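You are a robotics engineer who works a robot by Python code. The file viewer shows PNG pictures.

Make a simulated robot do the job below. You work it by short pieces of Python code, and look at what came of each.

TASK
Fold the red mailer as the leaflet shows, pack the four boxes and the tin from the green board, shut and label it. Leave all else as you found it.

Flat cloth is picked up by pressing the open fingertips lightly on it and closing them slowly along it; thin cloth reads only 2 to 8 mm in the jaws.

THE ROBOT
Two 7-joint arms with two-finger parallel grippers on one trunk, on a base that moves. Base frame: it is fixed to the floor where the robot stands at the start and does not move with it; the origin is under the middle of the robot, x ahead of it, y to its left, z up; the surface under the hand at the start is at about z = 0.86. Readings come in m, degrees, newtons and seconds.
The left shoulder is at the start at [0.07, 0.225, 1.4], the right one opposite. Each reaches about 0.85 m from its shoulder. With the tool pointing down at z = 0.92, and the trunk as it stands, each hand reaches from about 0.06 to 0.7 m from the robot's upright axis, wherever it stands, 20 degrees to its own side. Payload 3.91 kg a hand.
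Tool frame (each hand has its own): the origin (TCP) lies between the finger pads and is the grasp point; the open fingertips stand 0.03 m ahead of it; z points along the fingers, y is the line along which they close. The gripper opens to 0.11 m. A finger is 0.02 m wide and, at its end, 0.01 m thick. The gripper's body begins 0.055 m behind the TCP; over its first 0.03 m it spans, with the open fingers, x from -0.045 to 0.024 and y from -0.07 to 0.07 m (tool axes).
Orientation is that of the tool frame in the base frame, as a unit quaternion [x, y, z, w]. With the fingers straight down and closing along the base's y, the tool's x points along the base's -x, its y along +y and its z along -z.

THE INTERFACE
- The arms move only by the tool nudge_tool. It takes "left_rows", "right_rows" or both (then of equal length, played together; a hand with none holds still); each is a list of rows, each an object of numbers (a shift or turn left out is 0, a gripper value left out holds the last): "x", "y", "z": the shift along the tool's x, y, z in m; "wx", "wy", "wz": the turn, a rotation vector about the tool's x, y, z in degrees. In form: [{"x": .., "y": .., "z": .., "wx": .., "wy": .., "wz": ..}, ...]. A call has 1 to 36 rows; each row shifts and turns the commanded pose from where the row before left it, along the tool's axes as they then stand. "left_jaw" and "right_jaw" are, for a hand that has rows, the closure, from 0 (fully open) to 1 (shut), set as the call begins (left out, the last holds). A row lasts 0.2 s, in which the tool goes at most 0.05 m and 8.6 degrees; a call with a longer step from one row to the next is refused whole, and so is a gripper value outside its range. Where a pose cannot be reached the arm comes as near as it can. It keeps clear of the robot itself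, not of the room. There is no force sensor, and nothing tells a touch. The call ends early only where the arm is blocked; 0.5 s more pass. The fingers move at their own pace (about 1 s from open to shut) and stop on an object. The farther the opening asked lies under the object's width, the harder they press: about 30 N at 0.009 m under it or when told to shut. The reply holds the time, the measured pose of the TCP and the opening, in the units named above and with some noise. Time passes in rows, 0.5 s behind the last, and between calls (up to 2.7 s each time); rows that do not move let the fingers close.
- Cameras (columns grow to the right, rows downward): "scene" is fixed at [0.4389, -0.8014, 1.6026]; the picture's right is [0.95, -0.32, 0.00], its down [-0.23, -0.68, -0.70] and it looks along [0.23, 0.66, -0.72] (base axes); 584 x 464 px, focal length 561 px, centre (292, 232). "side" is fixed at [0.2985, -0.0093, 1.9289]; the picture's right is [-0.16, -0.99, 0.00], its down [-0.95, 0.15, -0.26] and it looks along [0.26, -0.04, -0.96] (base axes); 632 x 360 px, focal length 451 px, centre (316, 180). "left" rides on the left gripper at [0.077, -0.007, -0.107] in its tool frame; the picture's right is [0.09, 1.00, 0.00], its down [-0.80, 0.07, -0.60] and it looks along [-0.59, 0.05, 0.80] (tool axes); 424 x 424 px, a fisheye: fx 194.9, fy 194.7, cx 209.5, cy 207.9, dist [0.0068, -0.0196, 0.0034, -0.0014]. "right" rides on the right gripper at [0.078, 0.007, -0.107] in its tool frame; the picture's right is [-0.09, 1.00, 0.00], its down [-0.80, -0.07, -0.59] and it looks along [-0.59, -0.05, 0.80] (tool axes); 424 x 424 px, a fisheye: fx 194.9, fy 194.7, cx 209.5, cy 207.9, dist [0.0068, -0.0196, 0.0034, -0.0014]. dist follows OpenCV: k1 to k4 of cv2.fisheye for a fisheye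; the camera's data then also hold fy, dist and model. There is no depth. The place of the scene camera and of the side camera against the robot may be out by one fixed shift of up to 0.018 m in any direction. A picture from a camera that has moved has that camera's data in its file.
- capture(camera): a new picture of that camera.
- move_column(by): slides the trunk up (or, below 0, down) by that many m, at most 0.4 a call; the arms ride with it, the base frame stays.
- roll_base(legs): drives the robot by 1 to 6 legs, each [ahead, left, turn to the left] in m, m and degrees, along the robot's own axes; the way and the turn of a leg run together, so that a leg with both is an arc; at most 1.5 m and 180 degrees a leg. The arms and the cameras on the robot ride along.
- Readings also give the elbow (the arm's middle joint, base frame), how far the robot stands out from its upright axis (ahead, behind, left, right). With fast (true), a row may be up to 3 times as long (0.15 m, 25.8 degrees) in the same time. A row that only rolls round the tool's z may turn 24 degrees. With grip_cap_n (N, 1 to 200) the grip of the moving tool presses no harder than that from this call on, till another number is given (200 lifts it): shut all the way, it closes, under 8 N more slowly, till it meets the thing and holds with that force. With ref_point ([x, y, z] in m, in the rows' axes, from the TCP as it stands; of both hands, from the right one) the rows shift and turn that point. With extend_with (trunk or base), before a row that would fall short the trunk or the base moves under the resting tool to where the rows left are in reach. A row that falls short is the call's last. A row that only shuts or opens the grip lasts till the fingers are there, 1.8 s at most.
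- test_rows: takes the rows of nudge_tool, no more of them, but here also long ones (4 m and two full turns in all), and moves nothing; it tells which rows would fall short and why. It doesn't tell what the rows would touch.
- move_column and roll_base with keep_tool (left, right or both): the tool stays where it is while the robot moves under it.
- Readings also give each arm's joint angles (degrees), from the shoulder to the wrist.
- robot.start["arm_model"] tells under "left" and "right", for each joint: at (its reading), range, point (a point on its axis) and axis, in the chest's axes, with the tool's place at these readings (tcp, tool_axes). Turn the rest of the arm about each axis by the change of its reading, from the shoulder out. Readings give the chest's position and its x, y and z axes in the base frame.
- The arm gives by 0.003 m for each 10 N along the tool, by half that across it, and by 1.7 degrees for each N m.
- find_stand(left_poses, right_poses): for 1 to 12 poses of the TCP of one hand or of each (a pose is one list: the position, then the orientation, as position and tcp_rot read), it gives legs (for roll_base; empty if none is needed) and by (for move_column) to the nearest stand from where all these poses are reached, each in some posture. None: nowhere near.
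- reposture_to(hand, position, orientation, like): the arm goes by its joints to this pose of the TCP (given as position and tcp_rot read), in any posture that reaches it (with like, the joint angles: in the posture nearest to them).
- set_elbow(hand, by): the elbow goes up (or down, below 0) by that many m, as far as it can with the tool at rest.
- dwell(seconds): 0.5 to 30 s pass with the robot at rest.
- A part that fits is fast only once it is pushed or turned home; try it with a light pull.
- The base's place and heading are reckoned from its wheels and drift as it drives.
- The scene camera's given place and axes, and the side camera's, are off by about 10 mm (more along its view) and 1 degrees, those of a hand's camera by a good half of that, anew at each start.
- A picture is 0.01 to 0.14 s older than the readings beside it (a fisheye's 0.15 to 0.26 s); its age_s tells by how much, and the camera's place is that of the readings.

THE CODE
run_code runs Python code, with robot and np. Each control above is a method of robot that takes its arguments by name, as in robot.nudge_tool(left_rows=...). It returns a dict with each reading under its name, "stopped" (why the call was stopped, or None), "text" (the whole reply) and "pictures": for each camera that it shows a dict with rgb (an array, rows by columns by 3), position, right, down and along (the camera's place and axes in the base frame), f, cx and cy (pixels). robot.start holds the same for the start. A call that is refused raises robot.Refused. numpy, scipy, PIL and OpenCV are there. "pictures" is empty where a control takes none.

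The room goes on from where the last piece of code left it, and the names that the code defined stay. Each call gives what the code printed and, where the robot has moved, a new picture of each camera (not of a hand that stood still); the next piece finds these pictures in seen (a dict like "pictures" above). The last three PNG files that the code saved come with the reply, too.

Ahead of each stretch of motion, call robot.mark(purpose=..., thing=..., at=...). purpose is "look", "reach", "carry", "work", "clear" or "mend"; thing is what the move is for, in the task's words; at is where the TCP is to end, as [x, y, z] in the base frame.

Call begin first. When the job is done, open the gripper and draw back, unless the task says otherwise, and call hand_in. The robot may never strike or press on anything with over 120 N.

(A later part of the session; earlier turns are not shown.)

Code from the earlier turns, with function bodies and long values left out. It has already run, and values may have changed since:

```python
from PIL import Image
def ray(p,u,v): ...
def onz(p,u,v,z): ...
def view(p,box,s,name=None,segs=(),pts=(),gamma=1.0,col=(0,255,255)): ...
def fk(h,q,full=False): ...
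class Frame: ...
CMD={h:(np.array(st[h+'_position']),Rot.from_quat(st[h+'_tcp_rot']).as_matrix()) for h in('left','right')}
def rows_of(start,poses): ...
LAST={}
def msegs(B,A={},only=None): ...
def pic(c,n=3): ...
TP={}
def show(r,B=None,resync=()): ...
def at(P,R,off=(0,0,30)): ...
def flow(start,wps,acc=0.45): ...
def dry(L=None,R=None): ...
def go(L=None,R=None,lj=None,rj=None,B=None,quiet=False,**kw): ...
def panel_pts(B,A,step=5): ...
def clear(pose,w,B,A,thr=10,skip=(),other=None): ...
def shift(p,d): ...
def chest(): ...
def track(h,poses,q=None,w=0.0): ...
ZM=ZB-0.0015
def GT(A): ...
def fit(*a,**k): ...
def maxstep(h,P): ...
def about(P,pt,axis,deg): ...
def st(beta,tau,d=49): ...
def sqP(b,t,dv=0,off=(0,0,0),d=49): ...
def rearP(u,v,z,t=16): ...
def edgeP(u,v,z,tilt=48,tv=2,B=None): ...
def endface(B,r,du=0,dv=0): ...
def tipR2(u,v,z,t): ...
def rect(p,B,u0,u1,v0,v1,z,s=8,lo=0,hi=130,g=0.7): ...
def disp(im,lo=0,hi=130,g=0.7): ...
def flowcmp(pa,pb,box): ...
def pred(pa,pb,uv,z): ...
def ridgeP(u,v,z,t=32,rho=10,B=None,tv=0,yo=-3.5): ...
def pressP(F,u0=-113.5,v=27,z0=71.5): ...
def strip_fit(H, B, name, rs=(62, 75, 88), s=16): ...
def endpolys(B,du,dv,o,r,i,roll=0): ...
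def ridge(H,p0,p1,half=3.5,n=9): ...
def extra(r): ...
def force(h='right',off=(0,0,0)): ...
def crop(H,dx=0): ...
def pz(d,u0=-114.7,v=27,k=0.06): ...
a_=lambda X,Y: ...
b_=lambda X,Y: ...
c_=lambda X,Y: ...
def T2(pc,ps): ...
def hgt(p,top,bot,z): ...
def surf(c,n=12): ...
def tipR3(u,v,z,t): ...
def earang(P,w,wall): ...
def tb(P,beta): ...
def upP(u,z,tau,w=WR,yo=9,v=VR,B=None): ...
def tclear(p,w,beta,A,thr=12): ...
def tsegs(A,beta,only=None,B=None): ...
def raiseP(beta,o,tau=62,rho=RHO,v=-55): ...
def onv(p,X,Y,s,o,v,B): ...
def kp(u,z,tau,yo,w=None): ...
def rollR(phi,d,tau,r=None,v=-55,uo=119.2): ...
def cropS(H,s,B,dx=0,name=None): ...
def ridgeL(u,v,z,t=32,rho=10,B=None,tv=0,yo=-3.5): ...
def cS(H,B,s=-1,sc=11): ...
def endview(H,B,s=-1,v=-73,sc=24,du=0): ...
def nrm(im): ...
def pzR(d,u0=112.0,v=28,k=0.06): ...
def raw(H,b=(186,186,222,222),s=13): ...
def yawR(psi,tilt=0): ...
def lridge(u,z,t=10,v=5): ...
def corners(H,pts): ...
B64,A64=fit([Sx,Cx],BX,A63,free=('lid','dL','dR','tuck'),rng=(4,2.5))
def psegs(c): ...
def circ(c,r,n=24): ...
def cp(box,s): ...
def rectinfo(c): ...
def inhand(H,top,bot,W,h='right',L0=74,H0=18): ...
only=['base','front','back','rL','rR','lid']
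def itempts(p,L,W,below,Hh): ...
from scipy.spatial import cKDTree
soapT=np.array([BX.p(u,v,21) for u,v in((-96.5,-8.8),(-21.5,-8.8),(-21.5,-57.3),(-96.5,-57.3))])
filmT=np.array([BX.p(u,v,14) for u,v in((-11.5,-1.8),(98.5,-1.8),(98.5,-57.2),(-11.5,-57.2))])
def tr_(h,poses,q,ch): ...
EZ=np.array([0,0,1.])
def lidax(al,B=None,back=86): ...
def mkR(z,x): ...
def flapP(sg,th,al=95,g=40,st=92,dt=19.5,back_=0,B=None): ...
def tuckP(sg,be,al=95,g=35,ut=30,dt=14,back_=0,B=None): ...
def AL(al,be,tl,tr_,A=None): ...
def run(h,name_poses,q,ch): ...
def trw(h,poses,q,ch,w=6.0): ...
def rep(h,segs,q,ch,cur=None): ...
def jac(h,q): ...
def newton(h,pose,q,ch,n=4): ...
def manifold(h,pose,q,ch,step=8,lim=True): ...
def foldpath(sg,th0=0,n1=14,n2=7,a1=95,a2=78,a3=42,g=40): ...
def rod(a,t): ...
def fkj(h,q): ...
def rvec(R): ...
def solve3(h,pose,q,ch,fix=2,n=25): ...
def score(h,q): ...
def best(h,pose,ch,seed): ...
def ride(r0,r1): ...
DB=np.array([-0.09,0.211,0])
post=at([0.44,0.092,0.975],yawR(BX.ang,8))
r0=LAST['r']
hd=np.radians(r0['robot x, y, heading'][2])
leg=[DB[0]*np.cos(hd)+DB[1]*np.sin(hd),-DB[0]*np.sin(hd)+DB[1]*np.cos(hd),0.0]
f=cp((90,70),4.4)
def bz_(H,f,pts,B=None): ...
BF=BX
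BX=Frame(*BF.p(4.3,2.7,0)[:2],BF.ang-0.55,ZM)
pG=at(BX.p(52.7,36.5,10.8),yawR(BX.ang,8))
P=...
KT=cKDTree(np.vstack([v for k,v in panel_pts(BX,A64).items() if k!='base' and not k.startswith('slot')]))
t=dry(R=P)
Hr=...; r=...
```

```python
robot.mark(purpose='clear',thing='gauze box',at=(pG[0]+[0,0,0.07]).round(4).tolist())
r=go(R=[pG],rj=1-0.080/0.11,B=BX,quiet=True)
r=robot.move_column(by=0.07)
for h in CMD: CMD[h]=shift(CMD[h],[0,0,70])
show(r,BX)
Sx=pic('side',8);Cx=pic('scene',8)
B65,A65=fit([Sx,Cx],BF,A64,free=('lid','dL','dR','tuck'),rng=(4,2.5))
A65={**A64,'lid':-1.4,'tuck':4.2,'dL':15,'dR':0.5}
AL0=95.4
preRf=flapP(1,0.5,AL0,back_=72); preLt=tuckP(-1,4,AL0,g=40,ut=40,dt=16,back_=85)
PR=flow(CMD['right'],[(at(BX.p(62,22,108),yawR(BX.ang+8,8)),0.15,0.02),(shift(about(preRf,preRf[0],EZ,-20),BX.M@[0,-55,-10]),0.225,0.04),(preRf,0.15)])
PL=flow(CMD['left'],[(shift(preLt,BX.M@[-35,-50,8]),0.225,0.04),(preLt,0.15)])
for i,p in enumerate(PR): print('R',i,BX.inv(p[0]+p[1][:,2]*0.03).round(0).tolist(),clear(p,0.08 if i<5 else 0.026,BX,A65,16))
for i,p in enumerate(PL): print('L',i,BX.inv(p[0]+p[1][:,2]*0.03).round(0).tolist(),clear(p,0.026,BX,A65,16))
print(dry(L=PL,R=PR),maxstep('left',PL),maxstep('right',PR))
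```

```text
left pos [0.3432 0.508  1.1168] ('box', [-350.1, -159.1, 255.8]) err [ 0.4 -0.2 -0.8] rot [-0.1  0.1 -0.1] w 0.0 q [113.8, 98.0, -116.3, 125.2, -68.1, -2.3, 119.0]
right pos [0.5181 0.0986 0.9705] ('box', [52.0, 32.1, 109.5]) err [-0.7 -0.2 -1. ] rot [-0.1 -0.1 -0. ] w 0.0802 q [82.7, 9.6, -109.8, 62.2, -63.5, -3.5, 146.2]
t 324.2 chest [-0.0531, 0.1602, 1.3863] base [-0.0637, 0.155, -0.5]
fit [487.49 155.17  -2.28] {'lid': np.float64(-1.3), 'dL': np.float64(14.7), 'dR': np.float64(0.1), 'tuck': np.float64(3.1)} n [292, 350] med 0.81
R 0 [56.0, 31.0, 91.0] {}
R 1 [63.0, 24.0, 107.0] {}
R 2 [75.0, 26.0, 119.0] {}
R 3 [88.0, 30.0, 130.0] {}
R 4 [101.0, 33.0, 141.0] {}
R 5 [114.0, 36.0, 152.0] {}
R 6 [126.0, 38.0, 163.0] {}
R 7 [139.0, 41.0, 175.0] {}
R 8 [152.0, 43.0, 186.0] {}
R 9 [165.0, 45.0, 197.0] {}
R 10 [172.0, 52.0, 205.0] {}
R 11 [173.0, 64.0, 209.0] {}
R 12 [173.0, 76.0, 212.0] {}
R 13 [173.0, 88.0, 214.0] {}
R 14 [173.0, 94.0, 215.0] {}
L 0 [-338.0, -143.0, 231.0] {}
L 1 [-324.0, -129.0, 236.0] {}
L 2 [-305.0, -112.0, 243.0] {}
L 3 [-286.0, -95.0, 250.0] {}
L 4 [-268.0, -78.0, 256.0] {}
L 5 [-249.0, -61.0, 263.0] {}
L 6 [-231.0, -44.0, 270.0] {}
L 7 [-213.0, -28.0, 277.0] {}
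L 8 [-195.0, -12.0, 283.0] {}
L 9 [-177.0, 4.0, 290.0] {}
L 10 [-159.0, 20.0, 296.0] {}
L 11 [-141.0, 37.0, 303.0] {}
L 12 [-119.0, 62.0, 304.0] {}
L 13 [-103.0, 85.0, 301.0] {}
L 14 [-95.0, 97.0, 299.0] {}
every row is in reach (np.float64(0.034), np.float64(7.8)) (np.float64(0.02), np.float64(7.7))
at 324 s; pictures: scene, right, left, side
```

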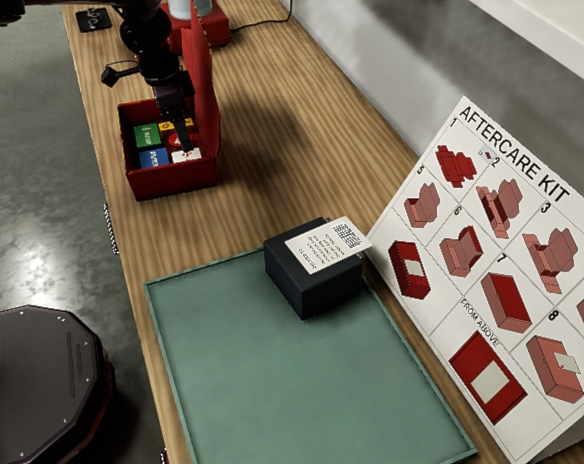

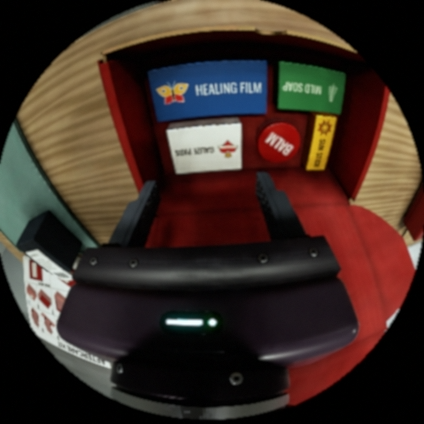

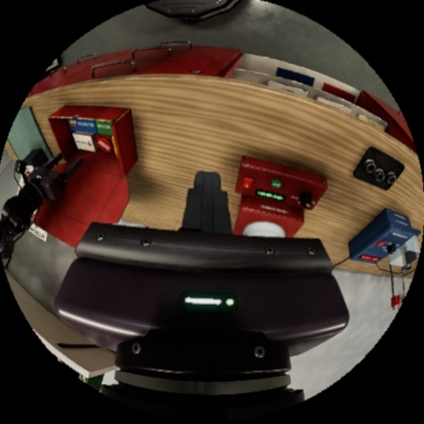

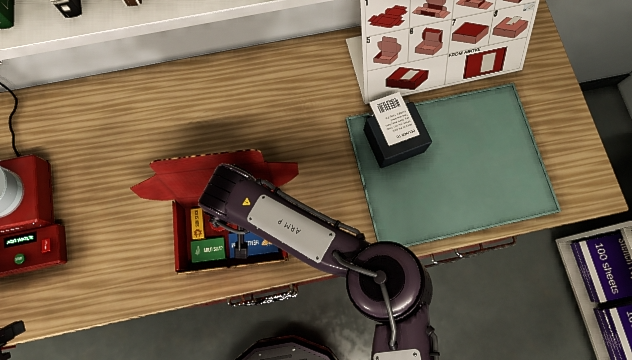

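```python
view(Sx,(0,0,400,260),3.2,'a.png',gamma=0.8); view(Cx,(380,0,584,180),5,'b.png',gamma=0.8)
Hl=pic('left',6); view(Hl,(0,200,424,424),3,'c.png',gamma=0.7)
```

```text
at 324 s; pictures: a.png, b.png, c.png
```

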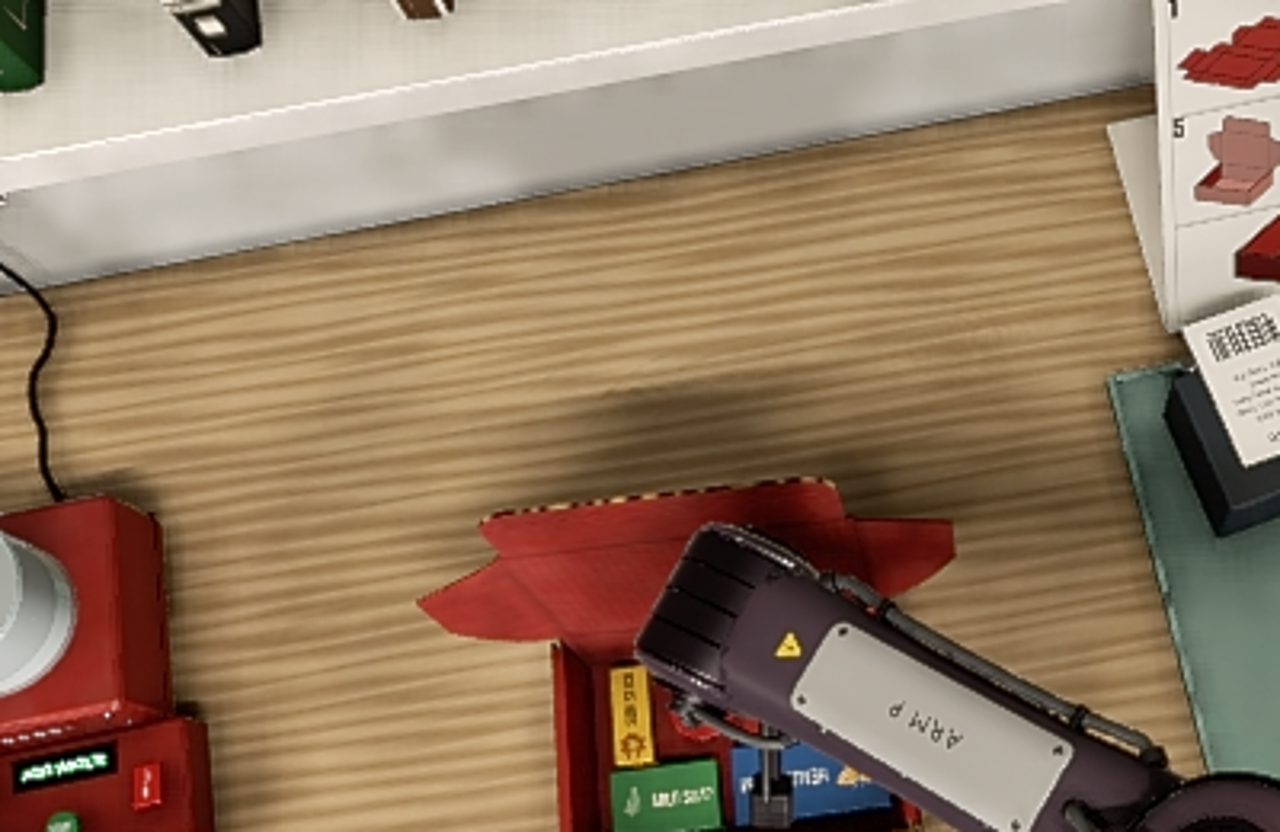

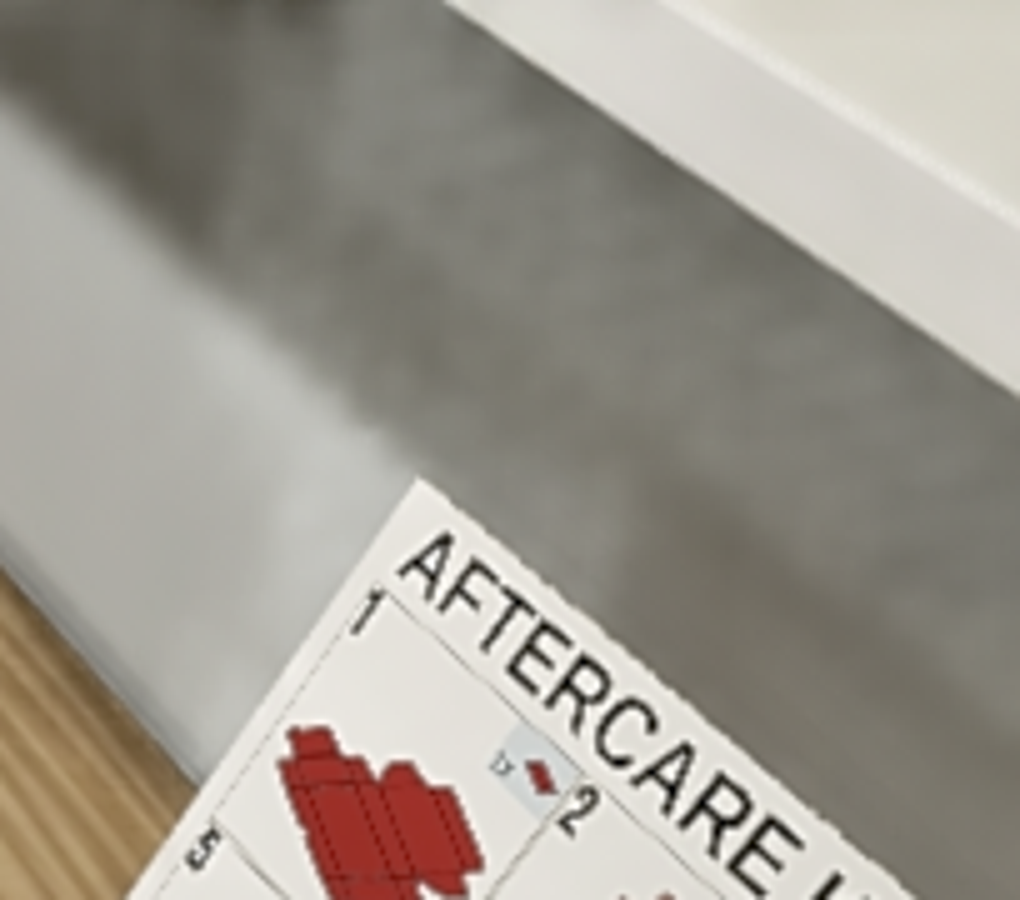

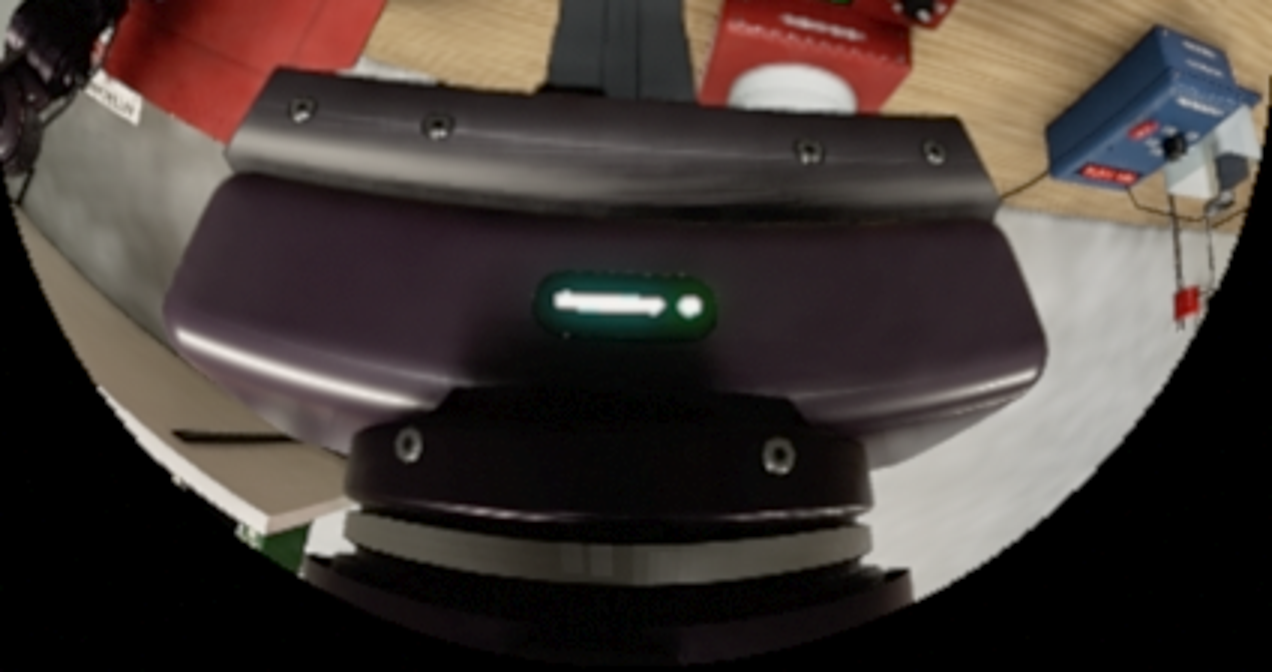

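```python
fs_=cp((0,0),3.2); fc_=cp((380,0),5)
def edge3(sa,sb,ca,cb):
    n=np.cross(ray(Cx,*ca),ray(Cx,*cb)); out=[]
    for q in(sa,sb):
        d=ray(Sx,*q); t=(Cx['position']-Sx['position'])@n/(d@n); out.append((Sx['position']+t*d).round(3))
    return out
print('bottom edge',edge3(fs_(0,195),fs_(1000,12),fc_(445,0),fc_(1020,395)))
print('top edge',edge3(fs_(0,158),fs_(880,2),fc_(665,0),fc_(1020,228)))
ch=chest()
tr=track('left',PL)
for q,e,er in tr[::4]+tr[-1:]: print(np.round(q).astype(int).tolist(),[(x+ch).round(2).tolist() for x in np.array(fk('left',q,True)[2])[[3,4,5]]])
```

```text
bottom edge [array([0.654, 0.338, 1.399]), array([ 0.673, -0.061,  1.4  ])]
top edge [array([0.654, 0.323, 1.422]), array([ 0.669, -0.013,  1.421])]
[113, 95, -117, 123, -66, -1, 117] [[0.01, 0.68, 1.38], [0.27, 0.56, 1.36], [0.29, 0.54, 1.3]]
[112, 79, -117, 114, -55, 12, 97] [[0.08, 0.67, 1.41], [0.33, 0.53, 1.37], [0.36, 0.51, 1.31]]
[109, 60, -117, 97, -47, 30, 75] [[0.17, 0.63, 1.43], [0.42, 0.49, 1.38], [0.45, 0.47, 1.32]]
[107, 33, -121, 69, -42, 53, 54] [[0.27, 0.53, 1.45], [0.52, 0.41, 1.39], [0.56, 0.41, 1.33]]
[104, 24, -123, 56, -40, 57, 54] [[0.29, 0.49, 1.44], [0.55, 0.38, 1.38], [0.6, 0.38, 1.33]]
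at 324 s; pictures: none, as the robot has not moved
```

```python
def tkL(be,bk=0,al=None,B=None): return tuckP(-1,be,AL0 if al is None else al,g=55,ut=58,dt=24,back_=bk,B=B)
preLt=tkL(4,72)
PL=flow(CMD['left'],[(shift(preLt,BX.M@[-35,-50,5]),0.225,0.04),(preLt,0.15)])
print([c for c in [clear(p,0.026,BX,A65,16) for p in PL] if c])
tr=track('left',PL); print(np.round(tr[-1][0]).astype(int).tolist(),[(x+ch).round(2).tolist() for x in np.array(fk('left',tr[-1][0],True)[2])[[3,4,5]]])
for be in(4,30,60,90,115): print(be,{k:v for k,v in clear(tkL(be),0.003,BX,{**A65,'tuck':be},20,other=(flapP(1,0.5,AL0),0.003)).items() if k not in('tip/tuck','fing/tuck')})
print('flap R',{k:v for k,v in clear(flapP(1,0.5,AL0),0.003,BX,{**A65,'tuck':112},20).items()})
test=PL[::2]+[preLt,tkL(4)]+[tkL(b) for b in range(15,120,10)]+[tkL(b) for b in(90,70)]+[tkL(58,72),flapP(-1,15,AL0,back_=72),flapP(-1,15,AL0)]
print(len(test),robot.test_rows(left_rows=rows_of(CMD['left'],test))['text'])
t=dry(L=PL,R=PR); print(t)
```

```text
[]
[95, 31, -120, 54, -23, 65, 59] [[0.28, 0.52, 1.4], [0.54, 0.45, 1.32], [0.6, 0.44, 1.27]]
4 {'tip/lid': 16.0}
30 {'tip/lid': 16.0}
60 {'tip/lid': 16.0}
90 {'tip/lid': 15.8}
115 {'tip/lid': 10.2, 'fing/lid': 19.3, 'body/dL': 12.9}
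flap R {'tip/lid': 11.9, 'tip/dR': 1.5, 'fing/dR': 1.5}
26 every row is in reach
every row is in reach
at 324 s; pictures: scene, side
```

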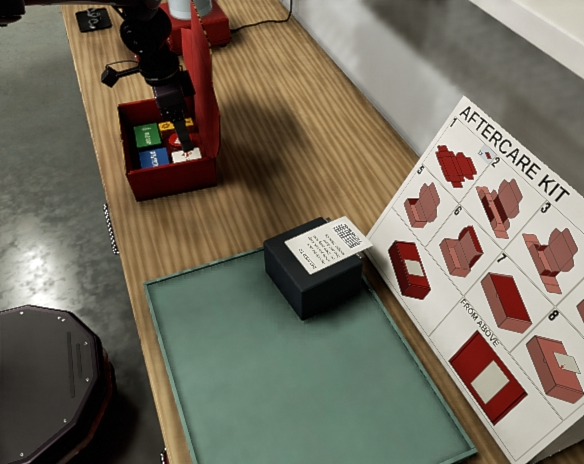

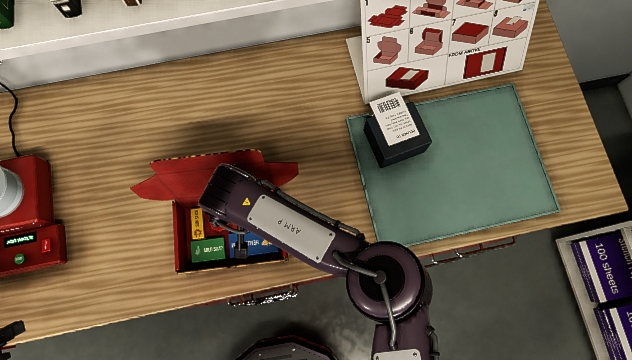

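```python
robot.mark(purpose='reach',thing='tuck flap and right dust flap of the red mailer',at=preLt[0].round(4).tolist())
r=go(L=PL,R=PR,lj=1-0.028/0.11,rj=1-0.028/0.11,B=BX,grip_cap_n=200)
Hl=pic('left',10);Hr=pic('right',10);Sx=pic('side',6);Cx=pic('scene',6)
on2=['lid','tuck','dL','dR','back','rL','rR','front']
view(Hl,(110,40,310,260),5,'a.png',msegs(BX,A65,on2),gamma=0.55)
view(Hr,(110,40,310,260),5,'b.png',msegs(BX,A65,on2),gamma=0.55)
```

```text
left pos [0.5912 0.2888 1.1632] ('box', [-141.0, 97.5, 302.2]) err [0.5 0.6 1.6] rot [-0.   0.1  0.1] w 0.0279 q [96.7, 33.4, -119.4, 57.5, -24.7, 63.4, 58.3]
right pos [ 0.5766 -0.0455  1.0989] ('box', [193.6, 96.4, 237.9]) err [ 1.   0.3 -0.3] rot [-0.1  0.3 -0.1] w 0.0277 q [96.6, 31.2, -125.6, 53.7, -38.8, 58.7, 48.8]
t 327.7 chest [-0.0502, 0.1576, 1.3846] base [-0.0637, 0.155, -0.5]
at 328 s; pictures: scene, right, left, side, a.png, b.png
```

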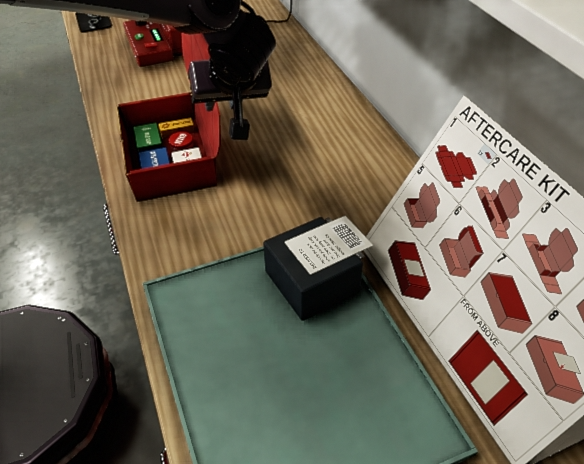

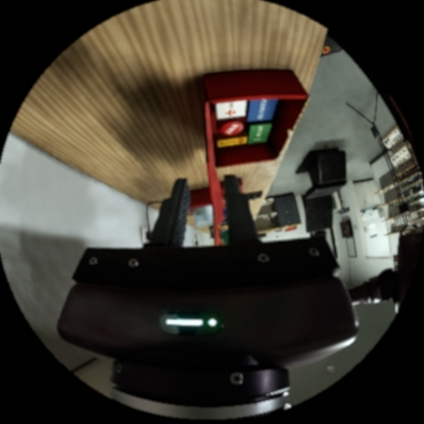

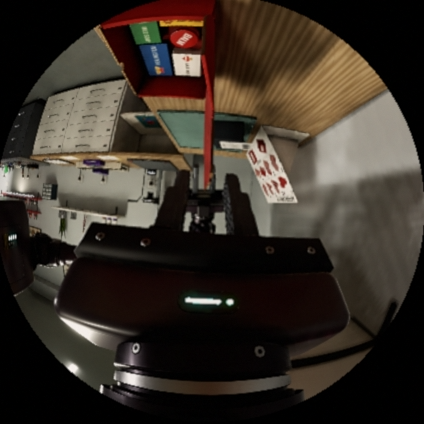

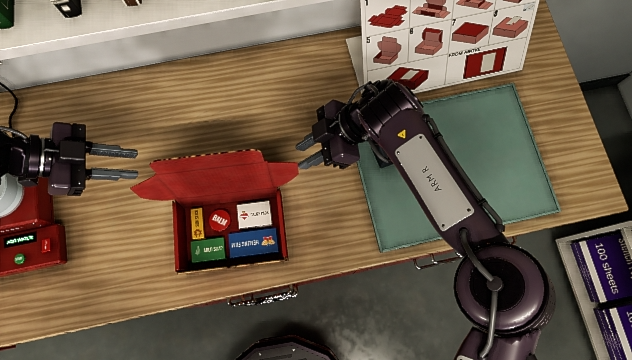

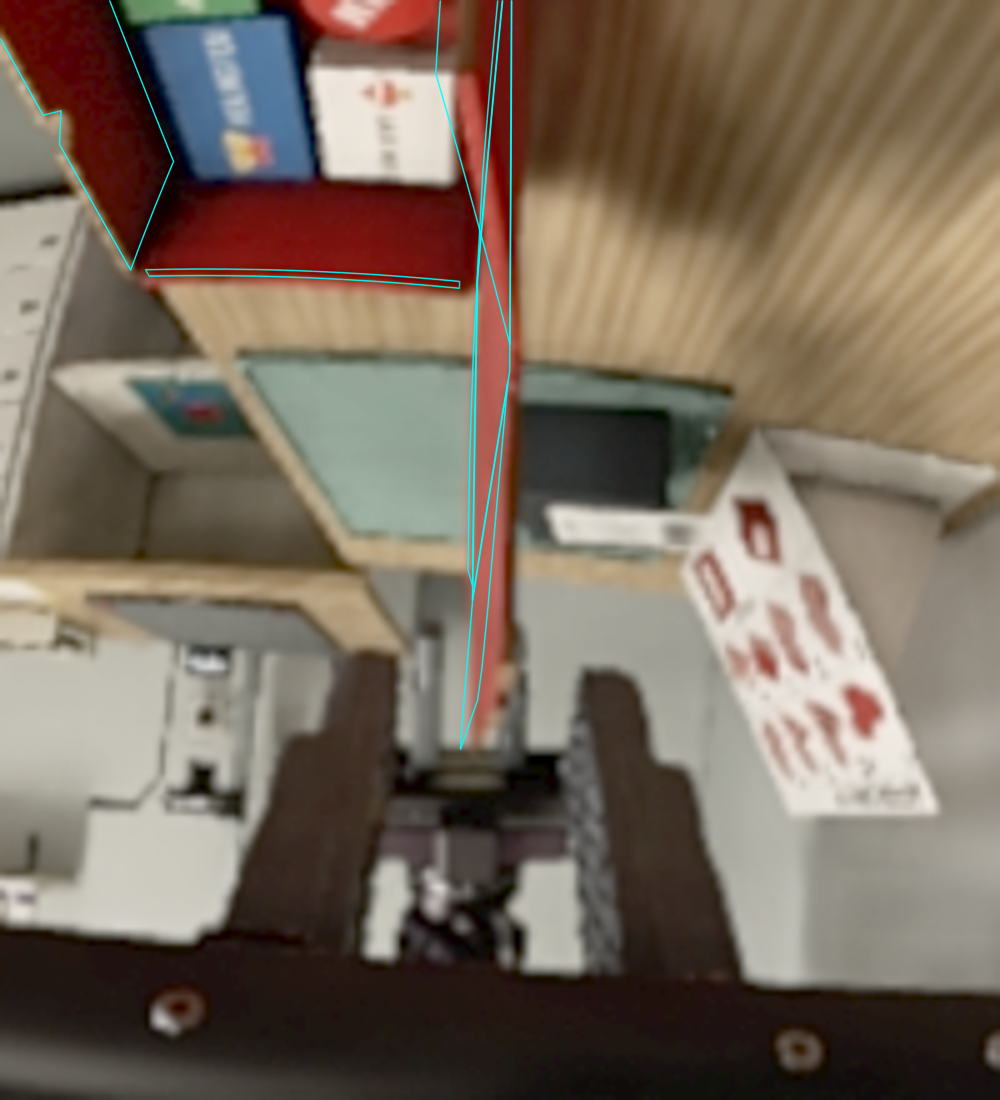

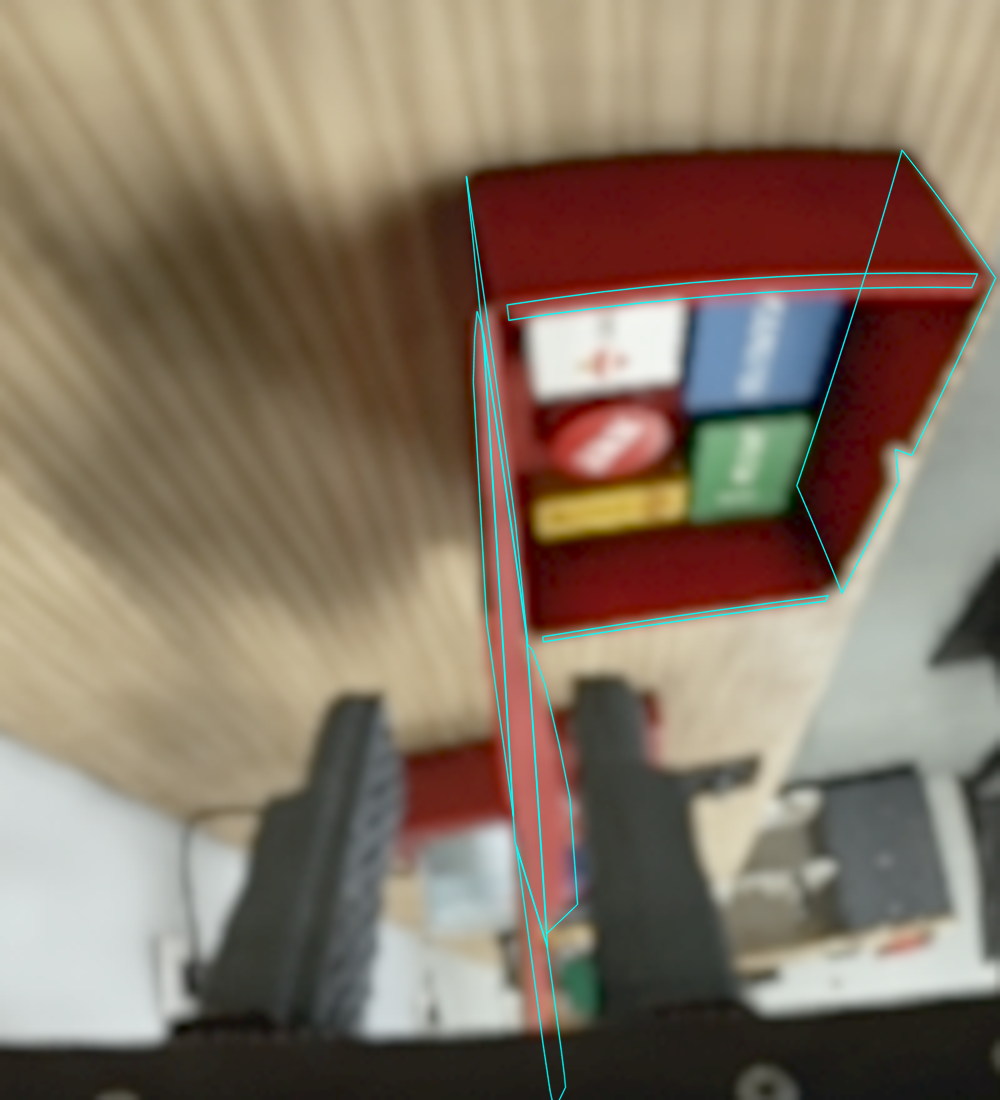

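```python
BLh=Frame(*BX.p(0,3.2,0)[:2],BX.ang,ZM); BRh=Frame(*BX.p(0,0.8,0)[:2],BX.ang,ZM)
AL0=95.6
gLt=tkL(3,B=BLh); gRf=flapP(1,0.5,AL0,B=BRh)
PL=flow(CMD['left'],[(gLt,0.12)]); PR=flow(CMD['right'],[(gRf,0.12)])
t=dry(L=PL,R=PR); print(t)
if 'every row' in t:
    robot.mark(purpose='reach',thing='tuck flap and right dust flap of the red mailer',at=gLt[0].round(4).tolist())
    r=go(L=PL,R=PR,B=BX)
    Hl=pic('left',8);Hr=pic('right',8)
    def both(Hl,Hr,sl,sr,box=(140,90,280,250),s=5.5,name='a.png'): Image.fromarray(np.hstack([view(Hl,box,s,None,sl,gamma=0.55),view(Hr,box,s,None,sr,gamma=0.55)])).save(name)
    A65.update(lid=-1.6,tuck=3)
    both(Hl,Hr,msegs(BLh,A65,['tuck','dL','lid']),msegs(BRh,A65,['dR','lid']))
```

```text
every row is in reach
left pos [0.5909 0.231  1.1199] ('box', [-83.3, 99.6, 258.9]) err [-0.7 -0.9 -0.4] rot [ 0.2 -0.1 -0. ] w 0.0279 q [90.2, 26.8, -115.8, 54.0, -23.3, 58.8, 59.8]
right pos [0.5748 0.0021 1.0446] ('box', [146.1, 92.6, 183.6]) err [-0.2  0.1  0.3] rot [ 0.1  0.3 -0.1] w 0.0277 q [88.9, 26.7, -121.5, 51.6, -35.6, 52.8, 50.8]
t 329.7 chest [-0.0507, 0.1587, 1.3853] base [-0.0637, 0.155, -0.5]
at 330 s; pictures: scene, right, left, side, a.png
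```

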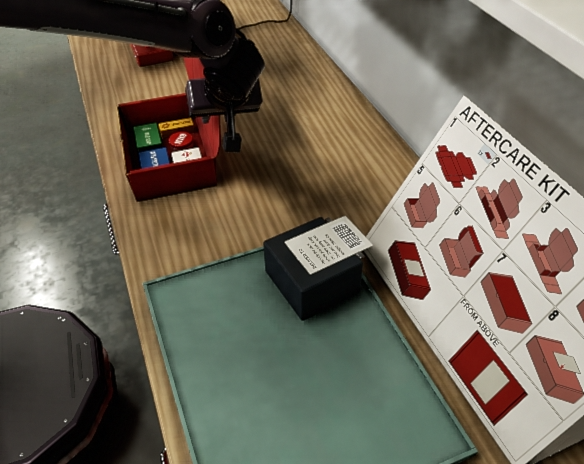

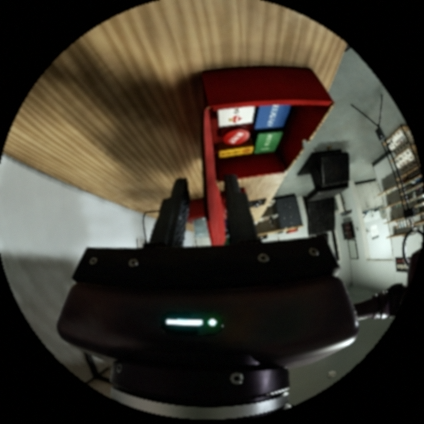

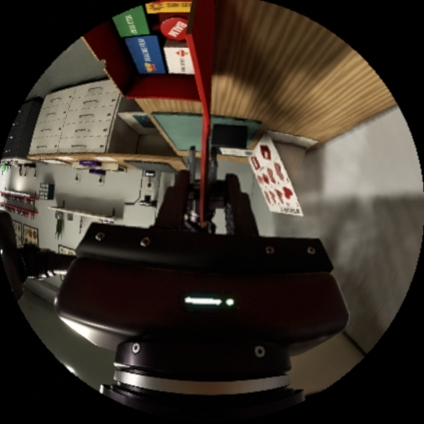

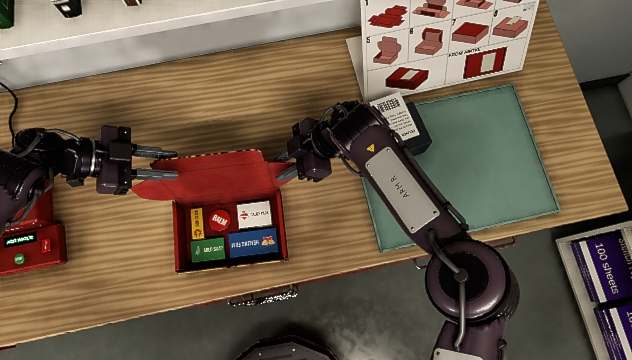

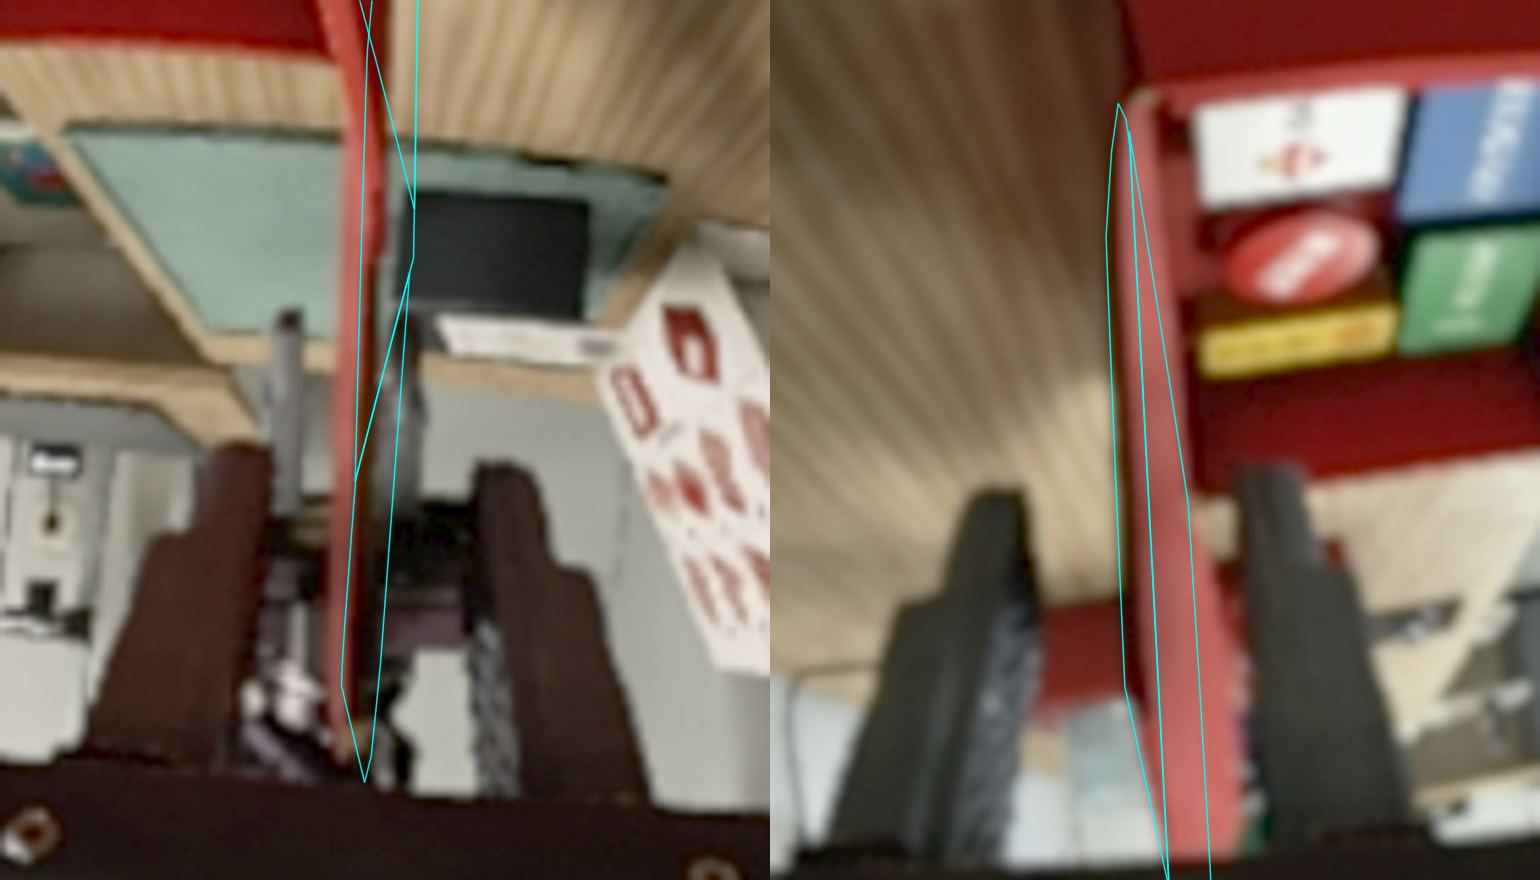

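```python
BLh=Frame(*BX.p(0,1.4,0)[:2],BX.ang,ZM); BRh=Frame(*BX.p(0,0.3,0)[:2],BX.ang,ZM)
gLt=tkL(3,B=BLh); gRf=flapP(1,0.5,AL0,B=BRh)
robot.mark(purpose='reach',thing='tuck flap and right dust flap of the red mailer',at=gLt[0].round(4).tolist())
r=go(L=[gLt]*4,R=[gRf]*4,lj=1.0,rj=1.0,B=BX)
Hl=pic('left',8);Hr=pic('right',8);Sx=pic('side',6);Cx=pic('scene',6)
both(Hl,Hr,[],[],(110,40,310,260),4)
S0=Sx;C0=Cx
FL=[shift(tkL(b,B=BLh),[0,0,-min(2.5,0.8*(i+1))]) for i,b in enumerate([7,13,20,28,36,44,52,60])]
print(dry(L=FL),maxstep('left',FL))
```

```text
left pos [0.5911 0.2297 1.1196] ('box', [-82.0, 99.9, 258.6]) err [ 0.6  1.1 -0.6] rot [-0.1 -0.1 -0.3] w 0.0024 q [90.3, 26.9, -115.9, 54.2, -23.4, 58.9, 59.7]
right pos [0.5751 0.0017 1.0458] ('box', [146.5, 93.0, 184.8]) err [0.2 1.  1.5] rot [-0.1 -0.2 -0.1] w 0.0021 q [89.3, 26.5, -121.8, 51.6, -36.1, 52.7, 50.9]
t 330.5 chest [-0.0508, 0.1585, 1.3853] base [-0.0637, 0.155, -0.5]
every row is in reach (np.float64(0.006), np.float64(8.0))
at 331 s; pictures: scene, right, left, side, a.png
```

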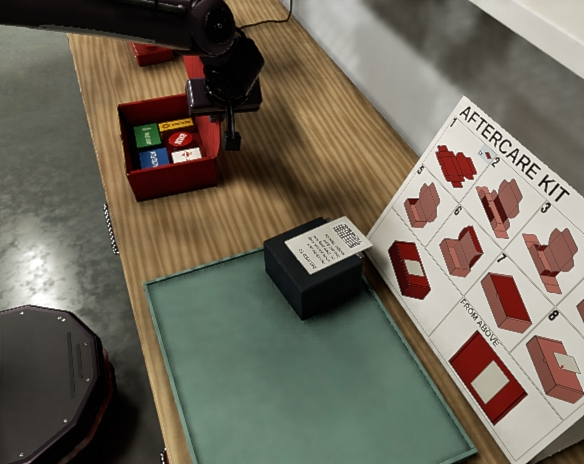

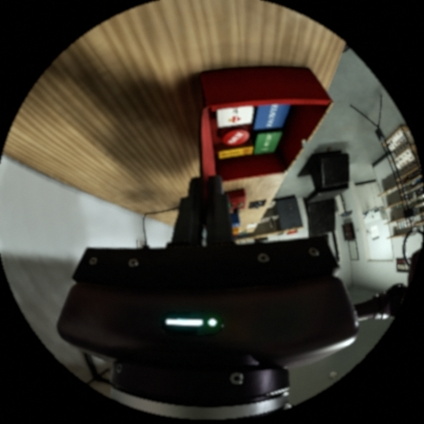

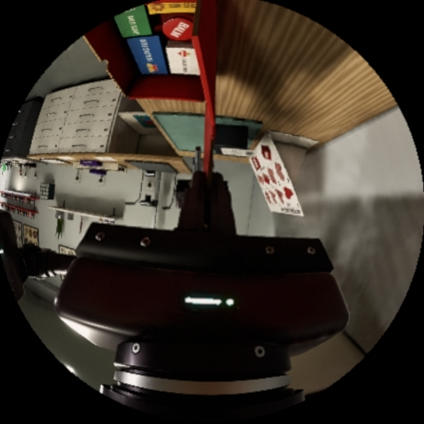

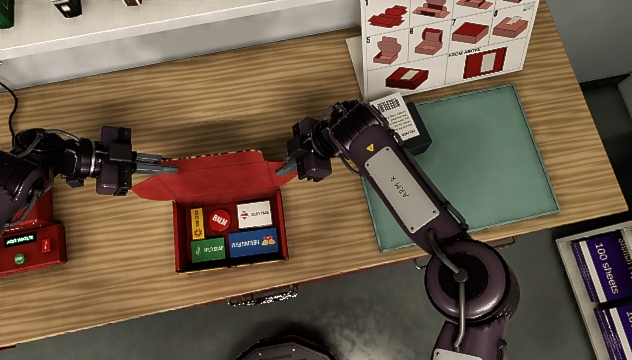

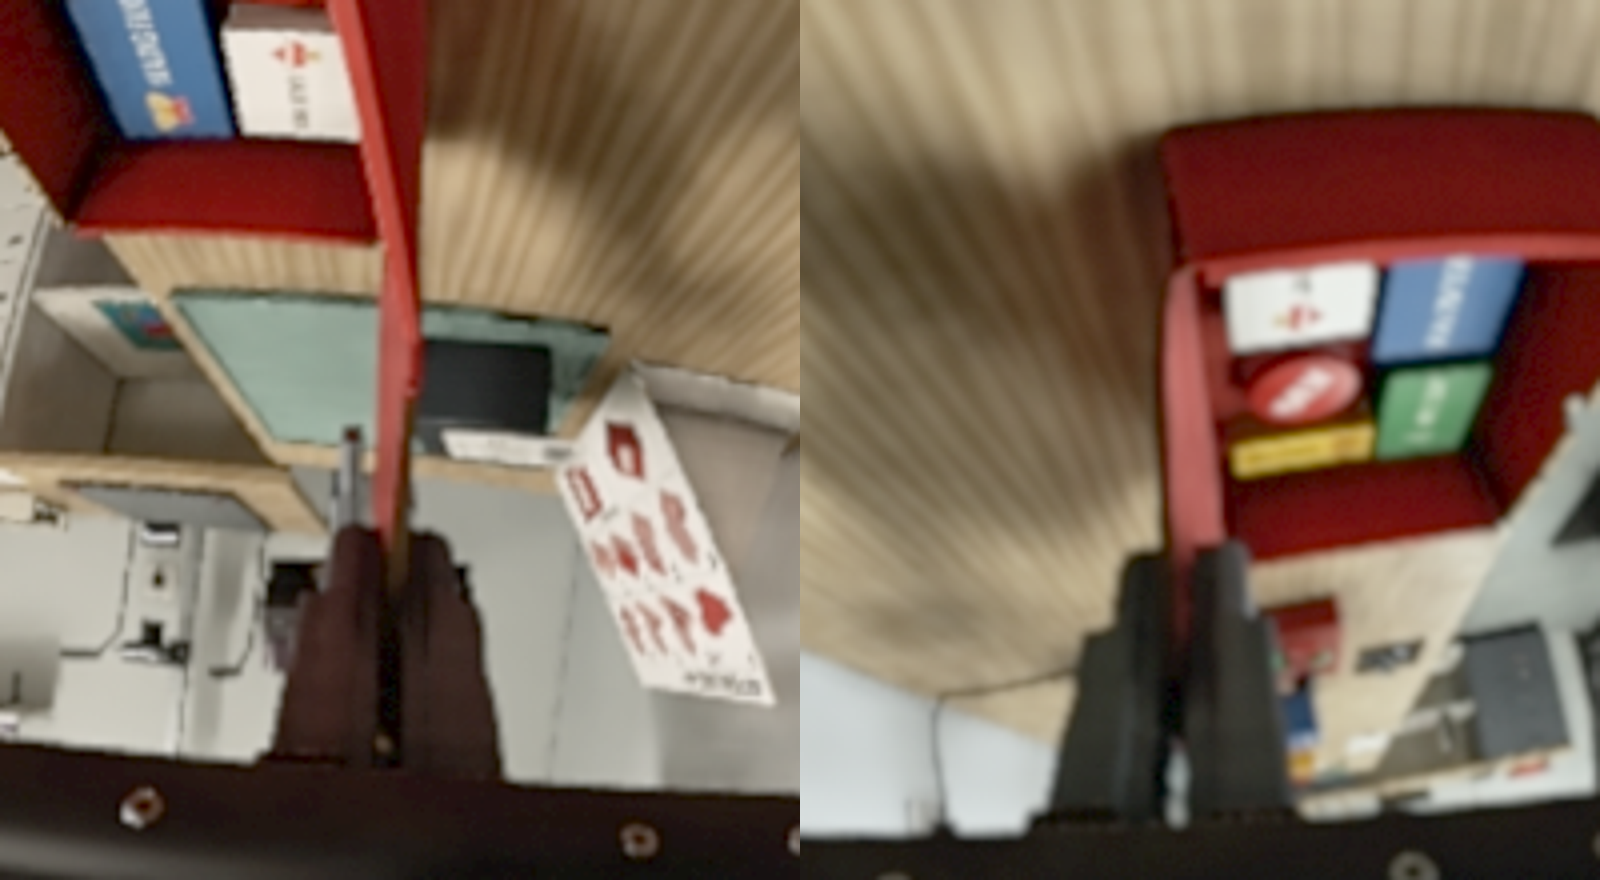

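```python
FR=[shift(gRf,[0,0,-min(1.5,0.5*(i+1))]) for i in range(len(FL))]
robot.mark(purpose='work',thing='tuck flap of the red mailer (fold it)',at=FL[-1][0].round(4).tolist())
r=go(L=FL,R=FR,B=BX); print(force('left'),'|',force('right'))
Hl=pic('left',8);Hr=pic('right',8);Sx=pic('side',6);Cx=pic('scene',6)
A66={**A65,'tuck':58}
both(Hl,Hr,msegs(BLh,A66,['tuck','dL','lid','rR','front']),msegs(BRh,A66,['dR','lid','tuck','rR','rL','front']),(90,0,330,260),3.4)
Image.fromarray(np.hstack([view(S,(120,120,320,290),4,gamma=0.6) for S in(S0,Sx)])).save('b.png')
```

```text
left pos [0.5528 0.2319 1.1036] ('box', [-82.6, 61.5, 242.6]) err [-0.  -1.9  3. ] rot [-0.1  0.2  0. ] w 0.0024 q [84.3, 47.3, -119.3, 88.2, 11.7, 18.6, 20.1]
right pos [0.5752 0.002  1.0458] ('box', [146.2, 93.1, 184.8]) err [-0.   1.1  3. ] rot [ 0.1 -0.3 -0.1] w 0.002 q [88.9, 26.1, -121.9, 50.8, -35.8, 52.8, 50.7]
t 332.5 chest [-0.0536, 0.1563, 1.3883] base [-0.0637, 0.155, -0.6]
along 6 N, across by twist 5 N, across defl 3.0 mm | along 8 N, across by twist 6 N, across defl 2.2 mm
at 333 s; pictures: scene, left, side, a.png, b.png
```

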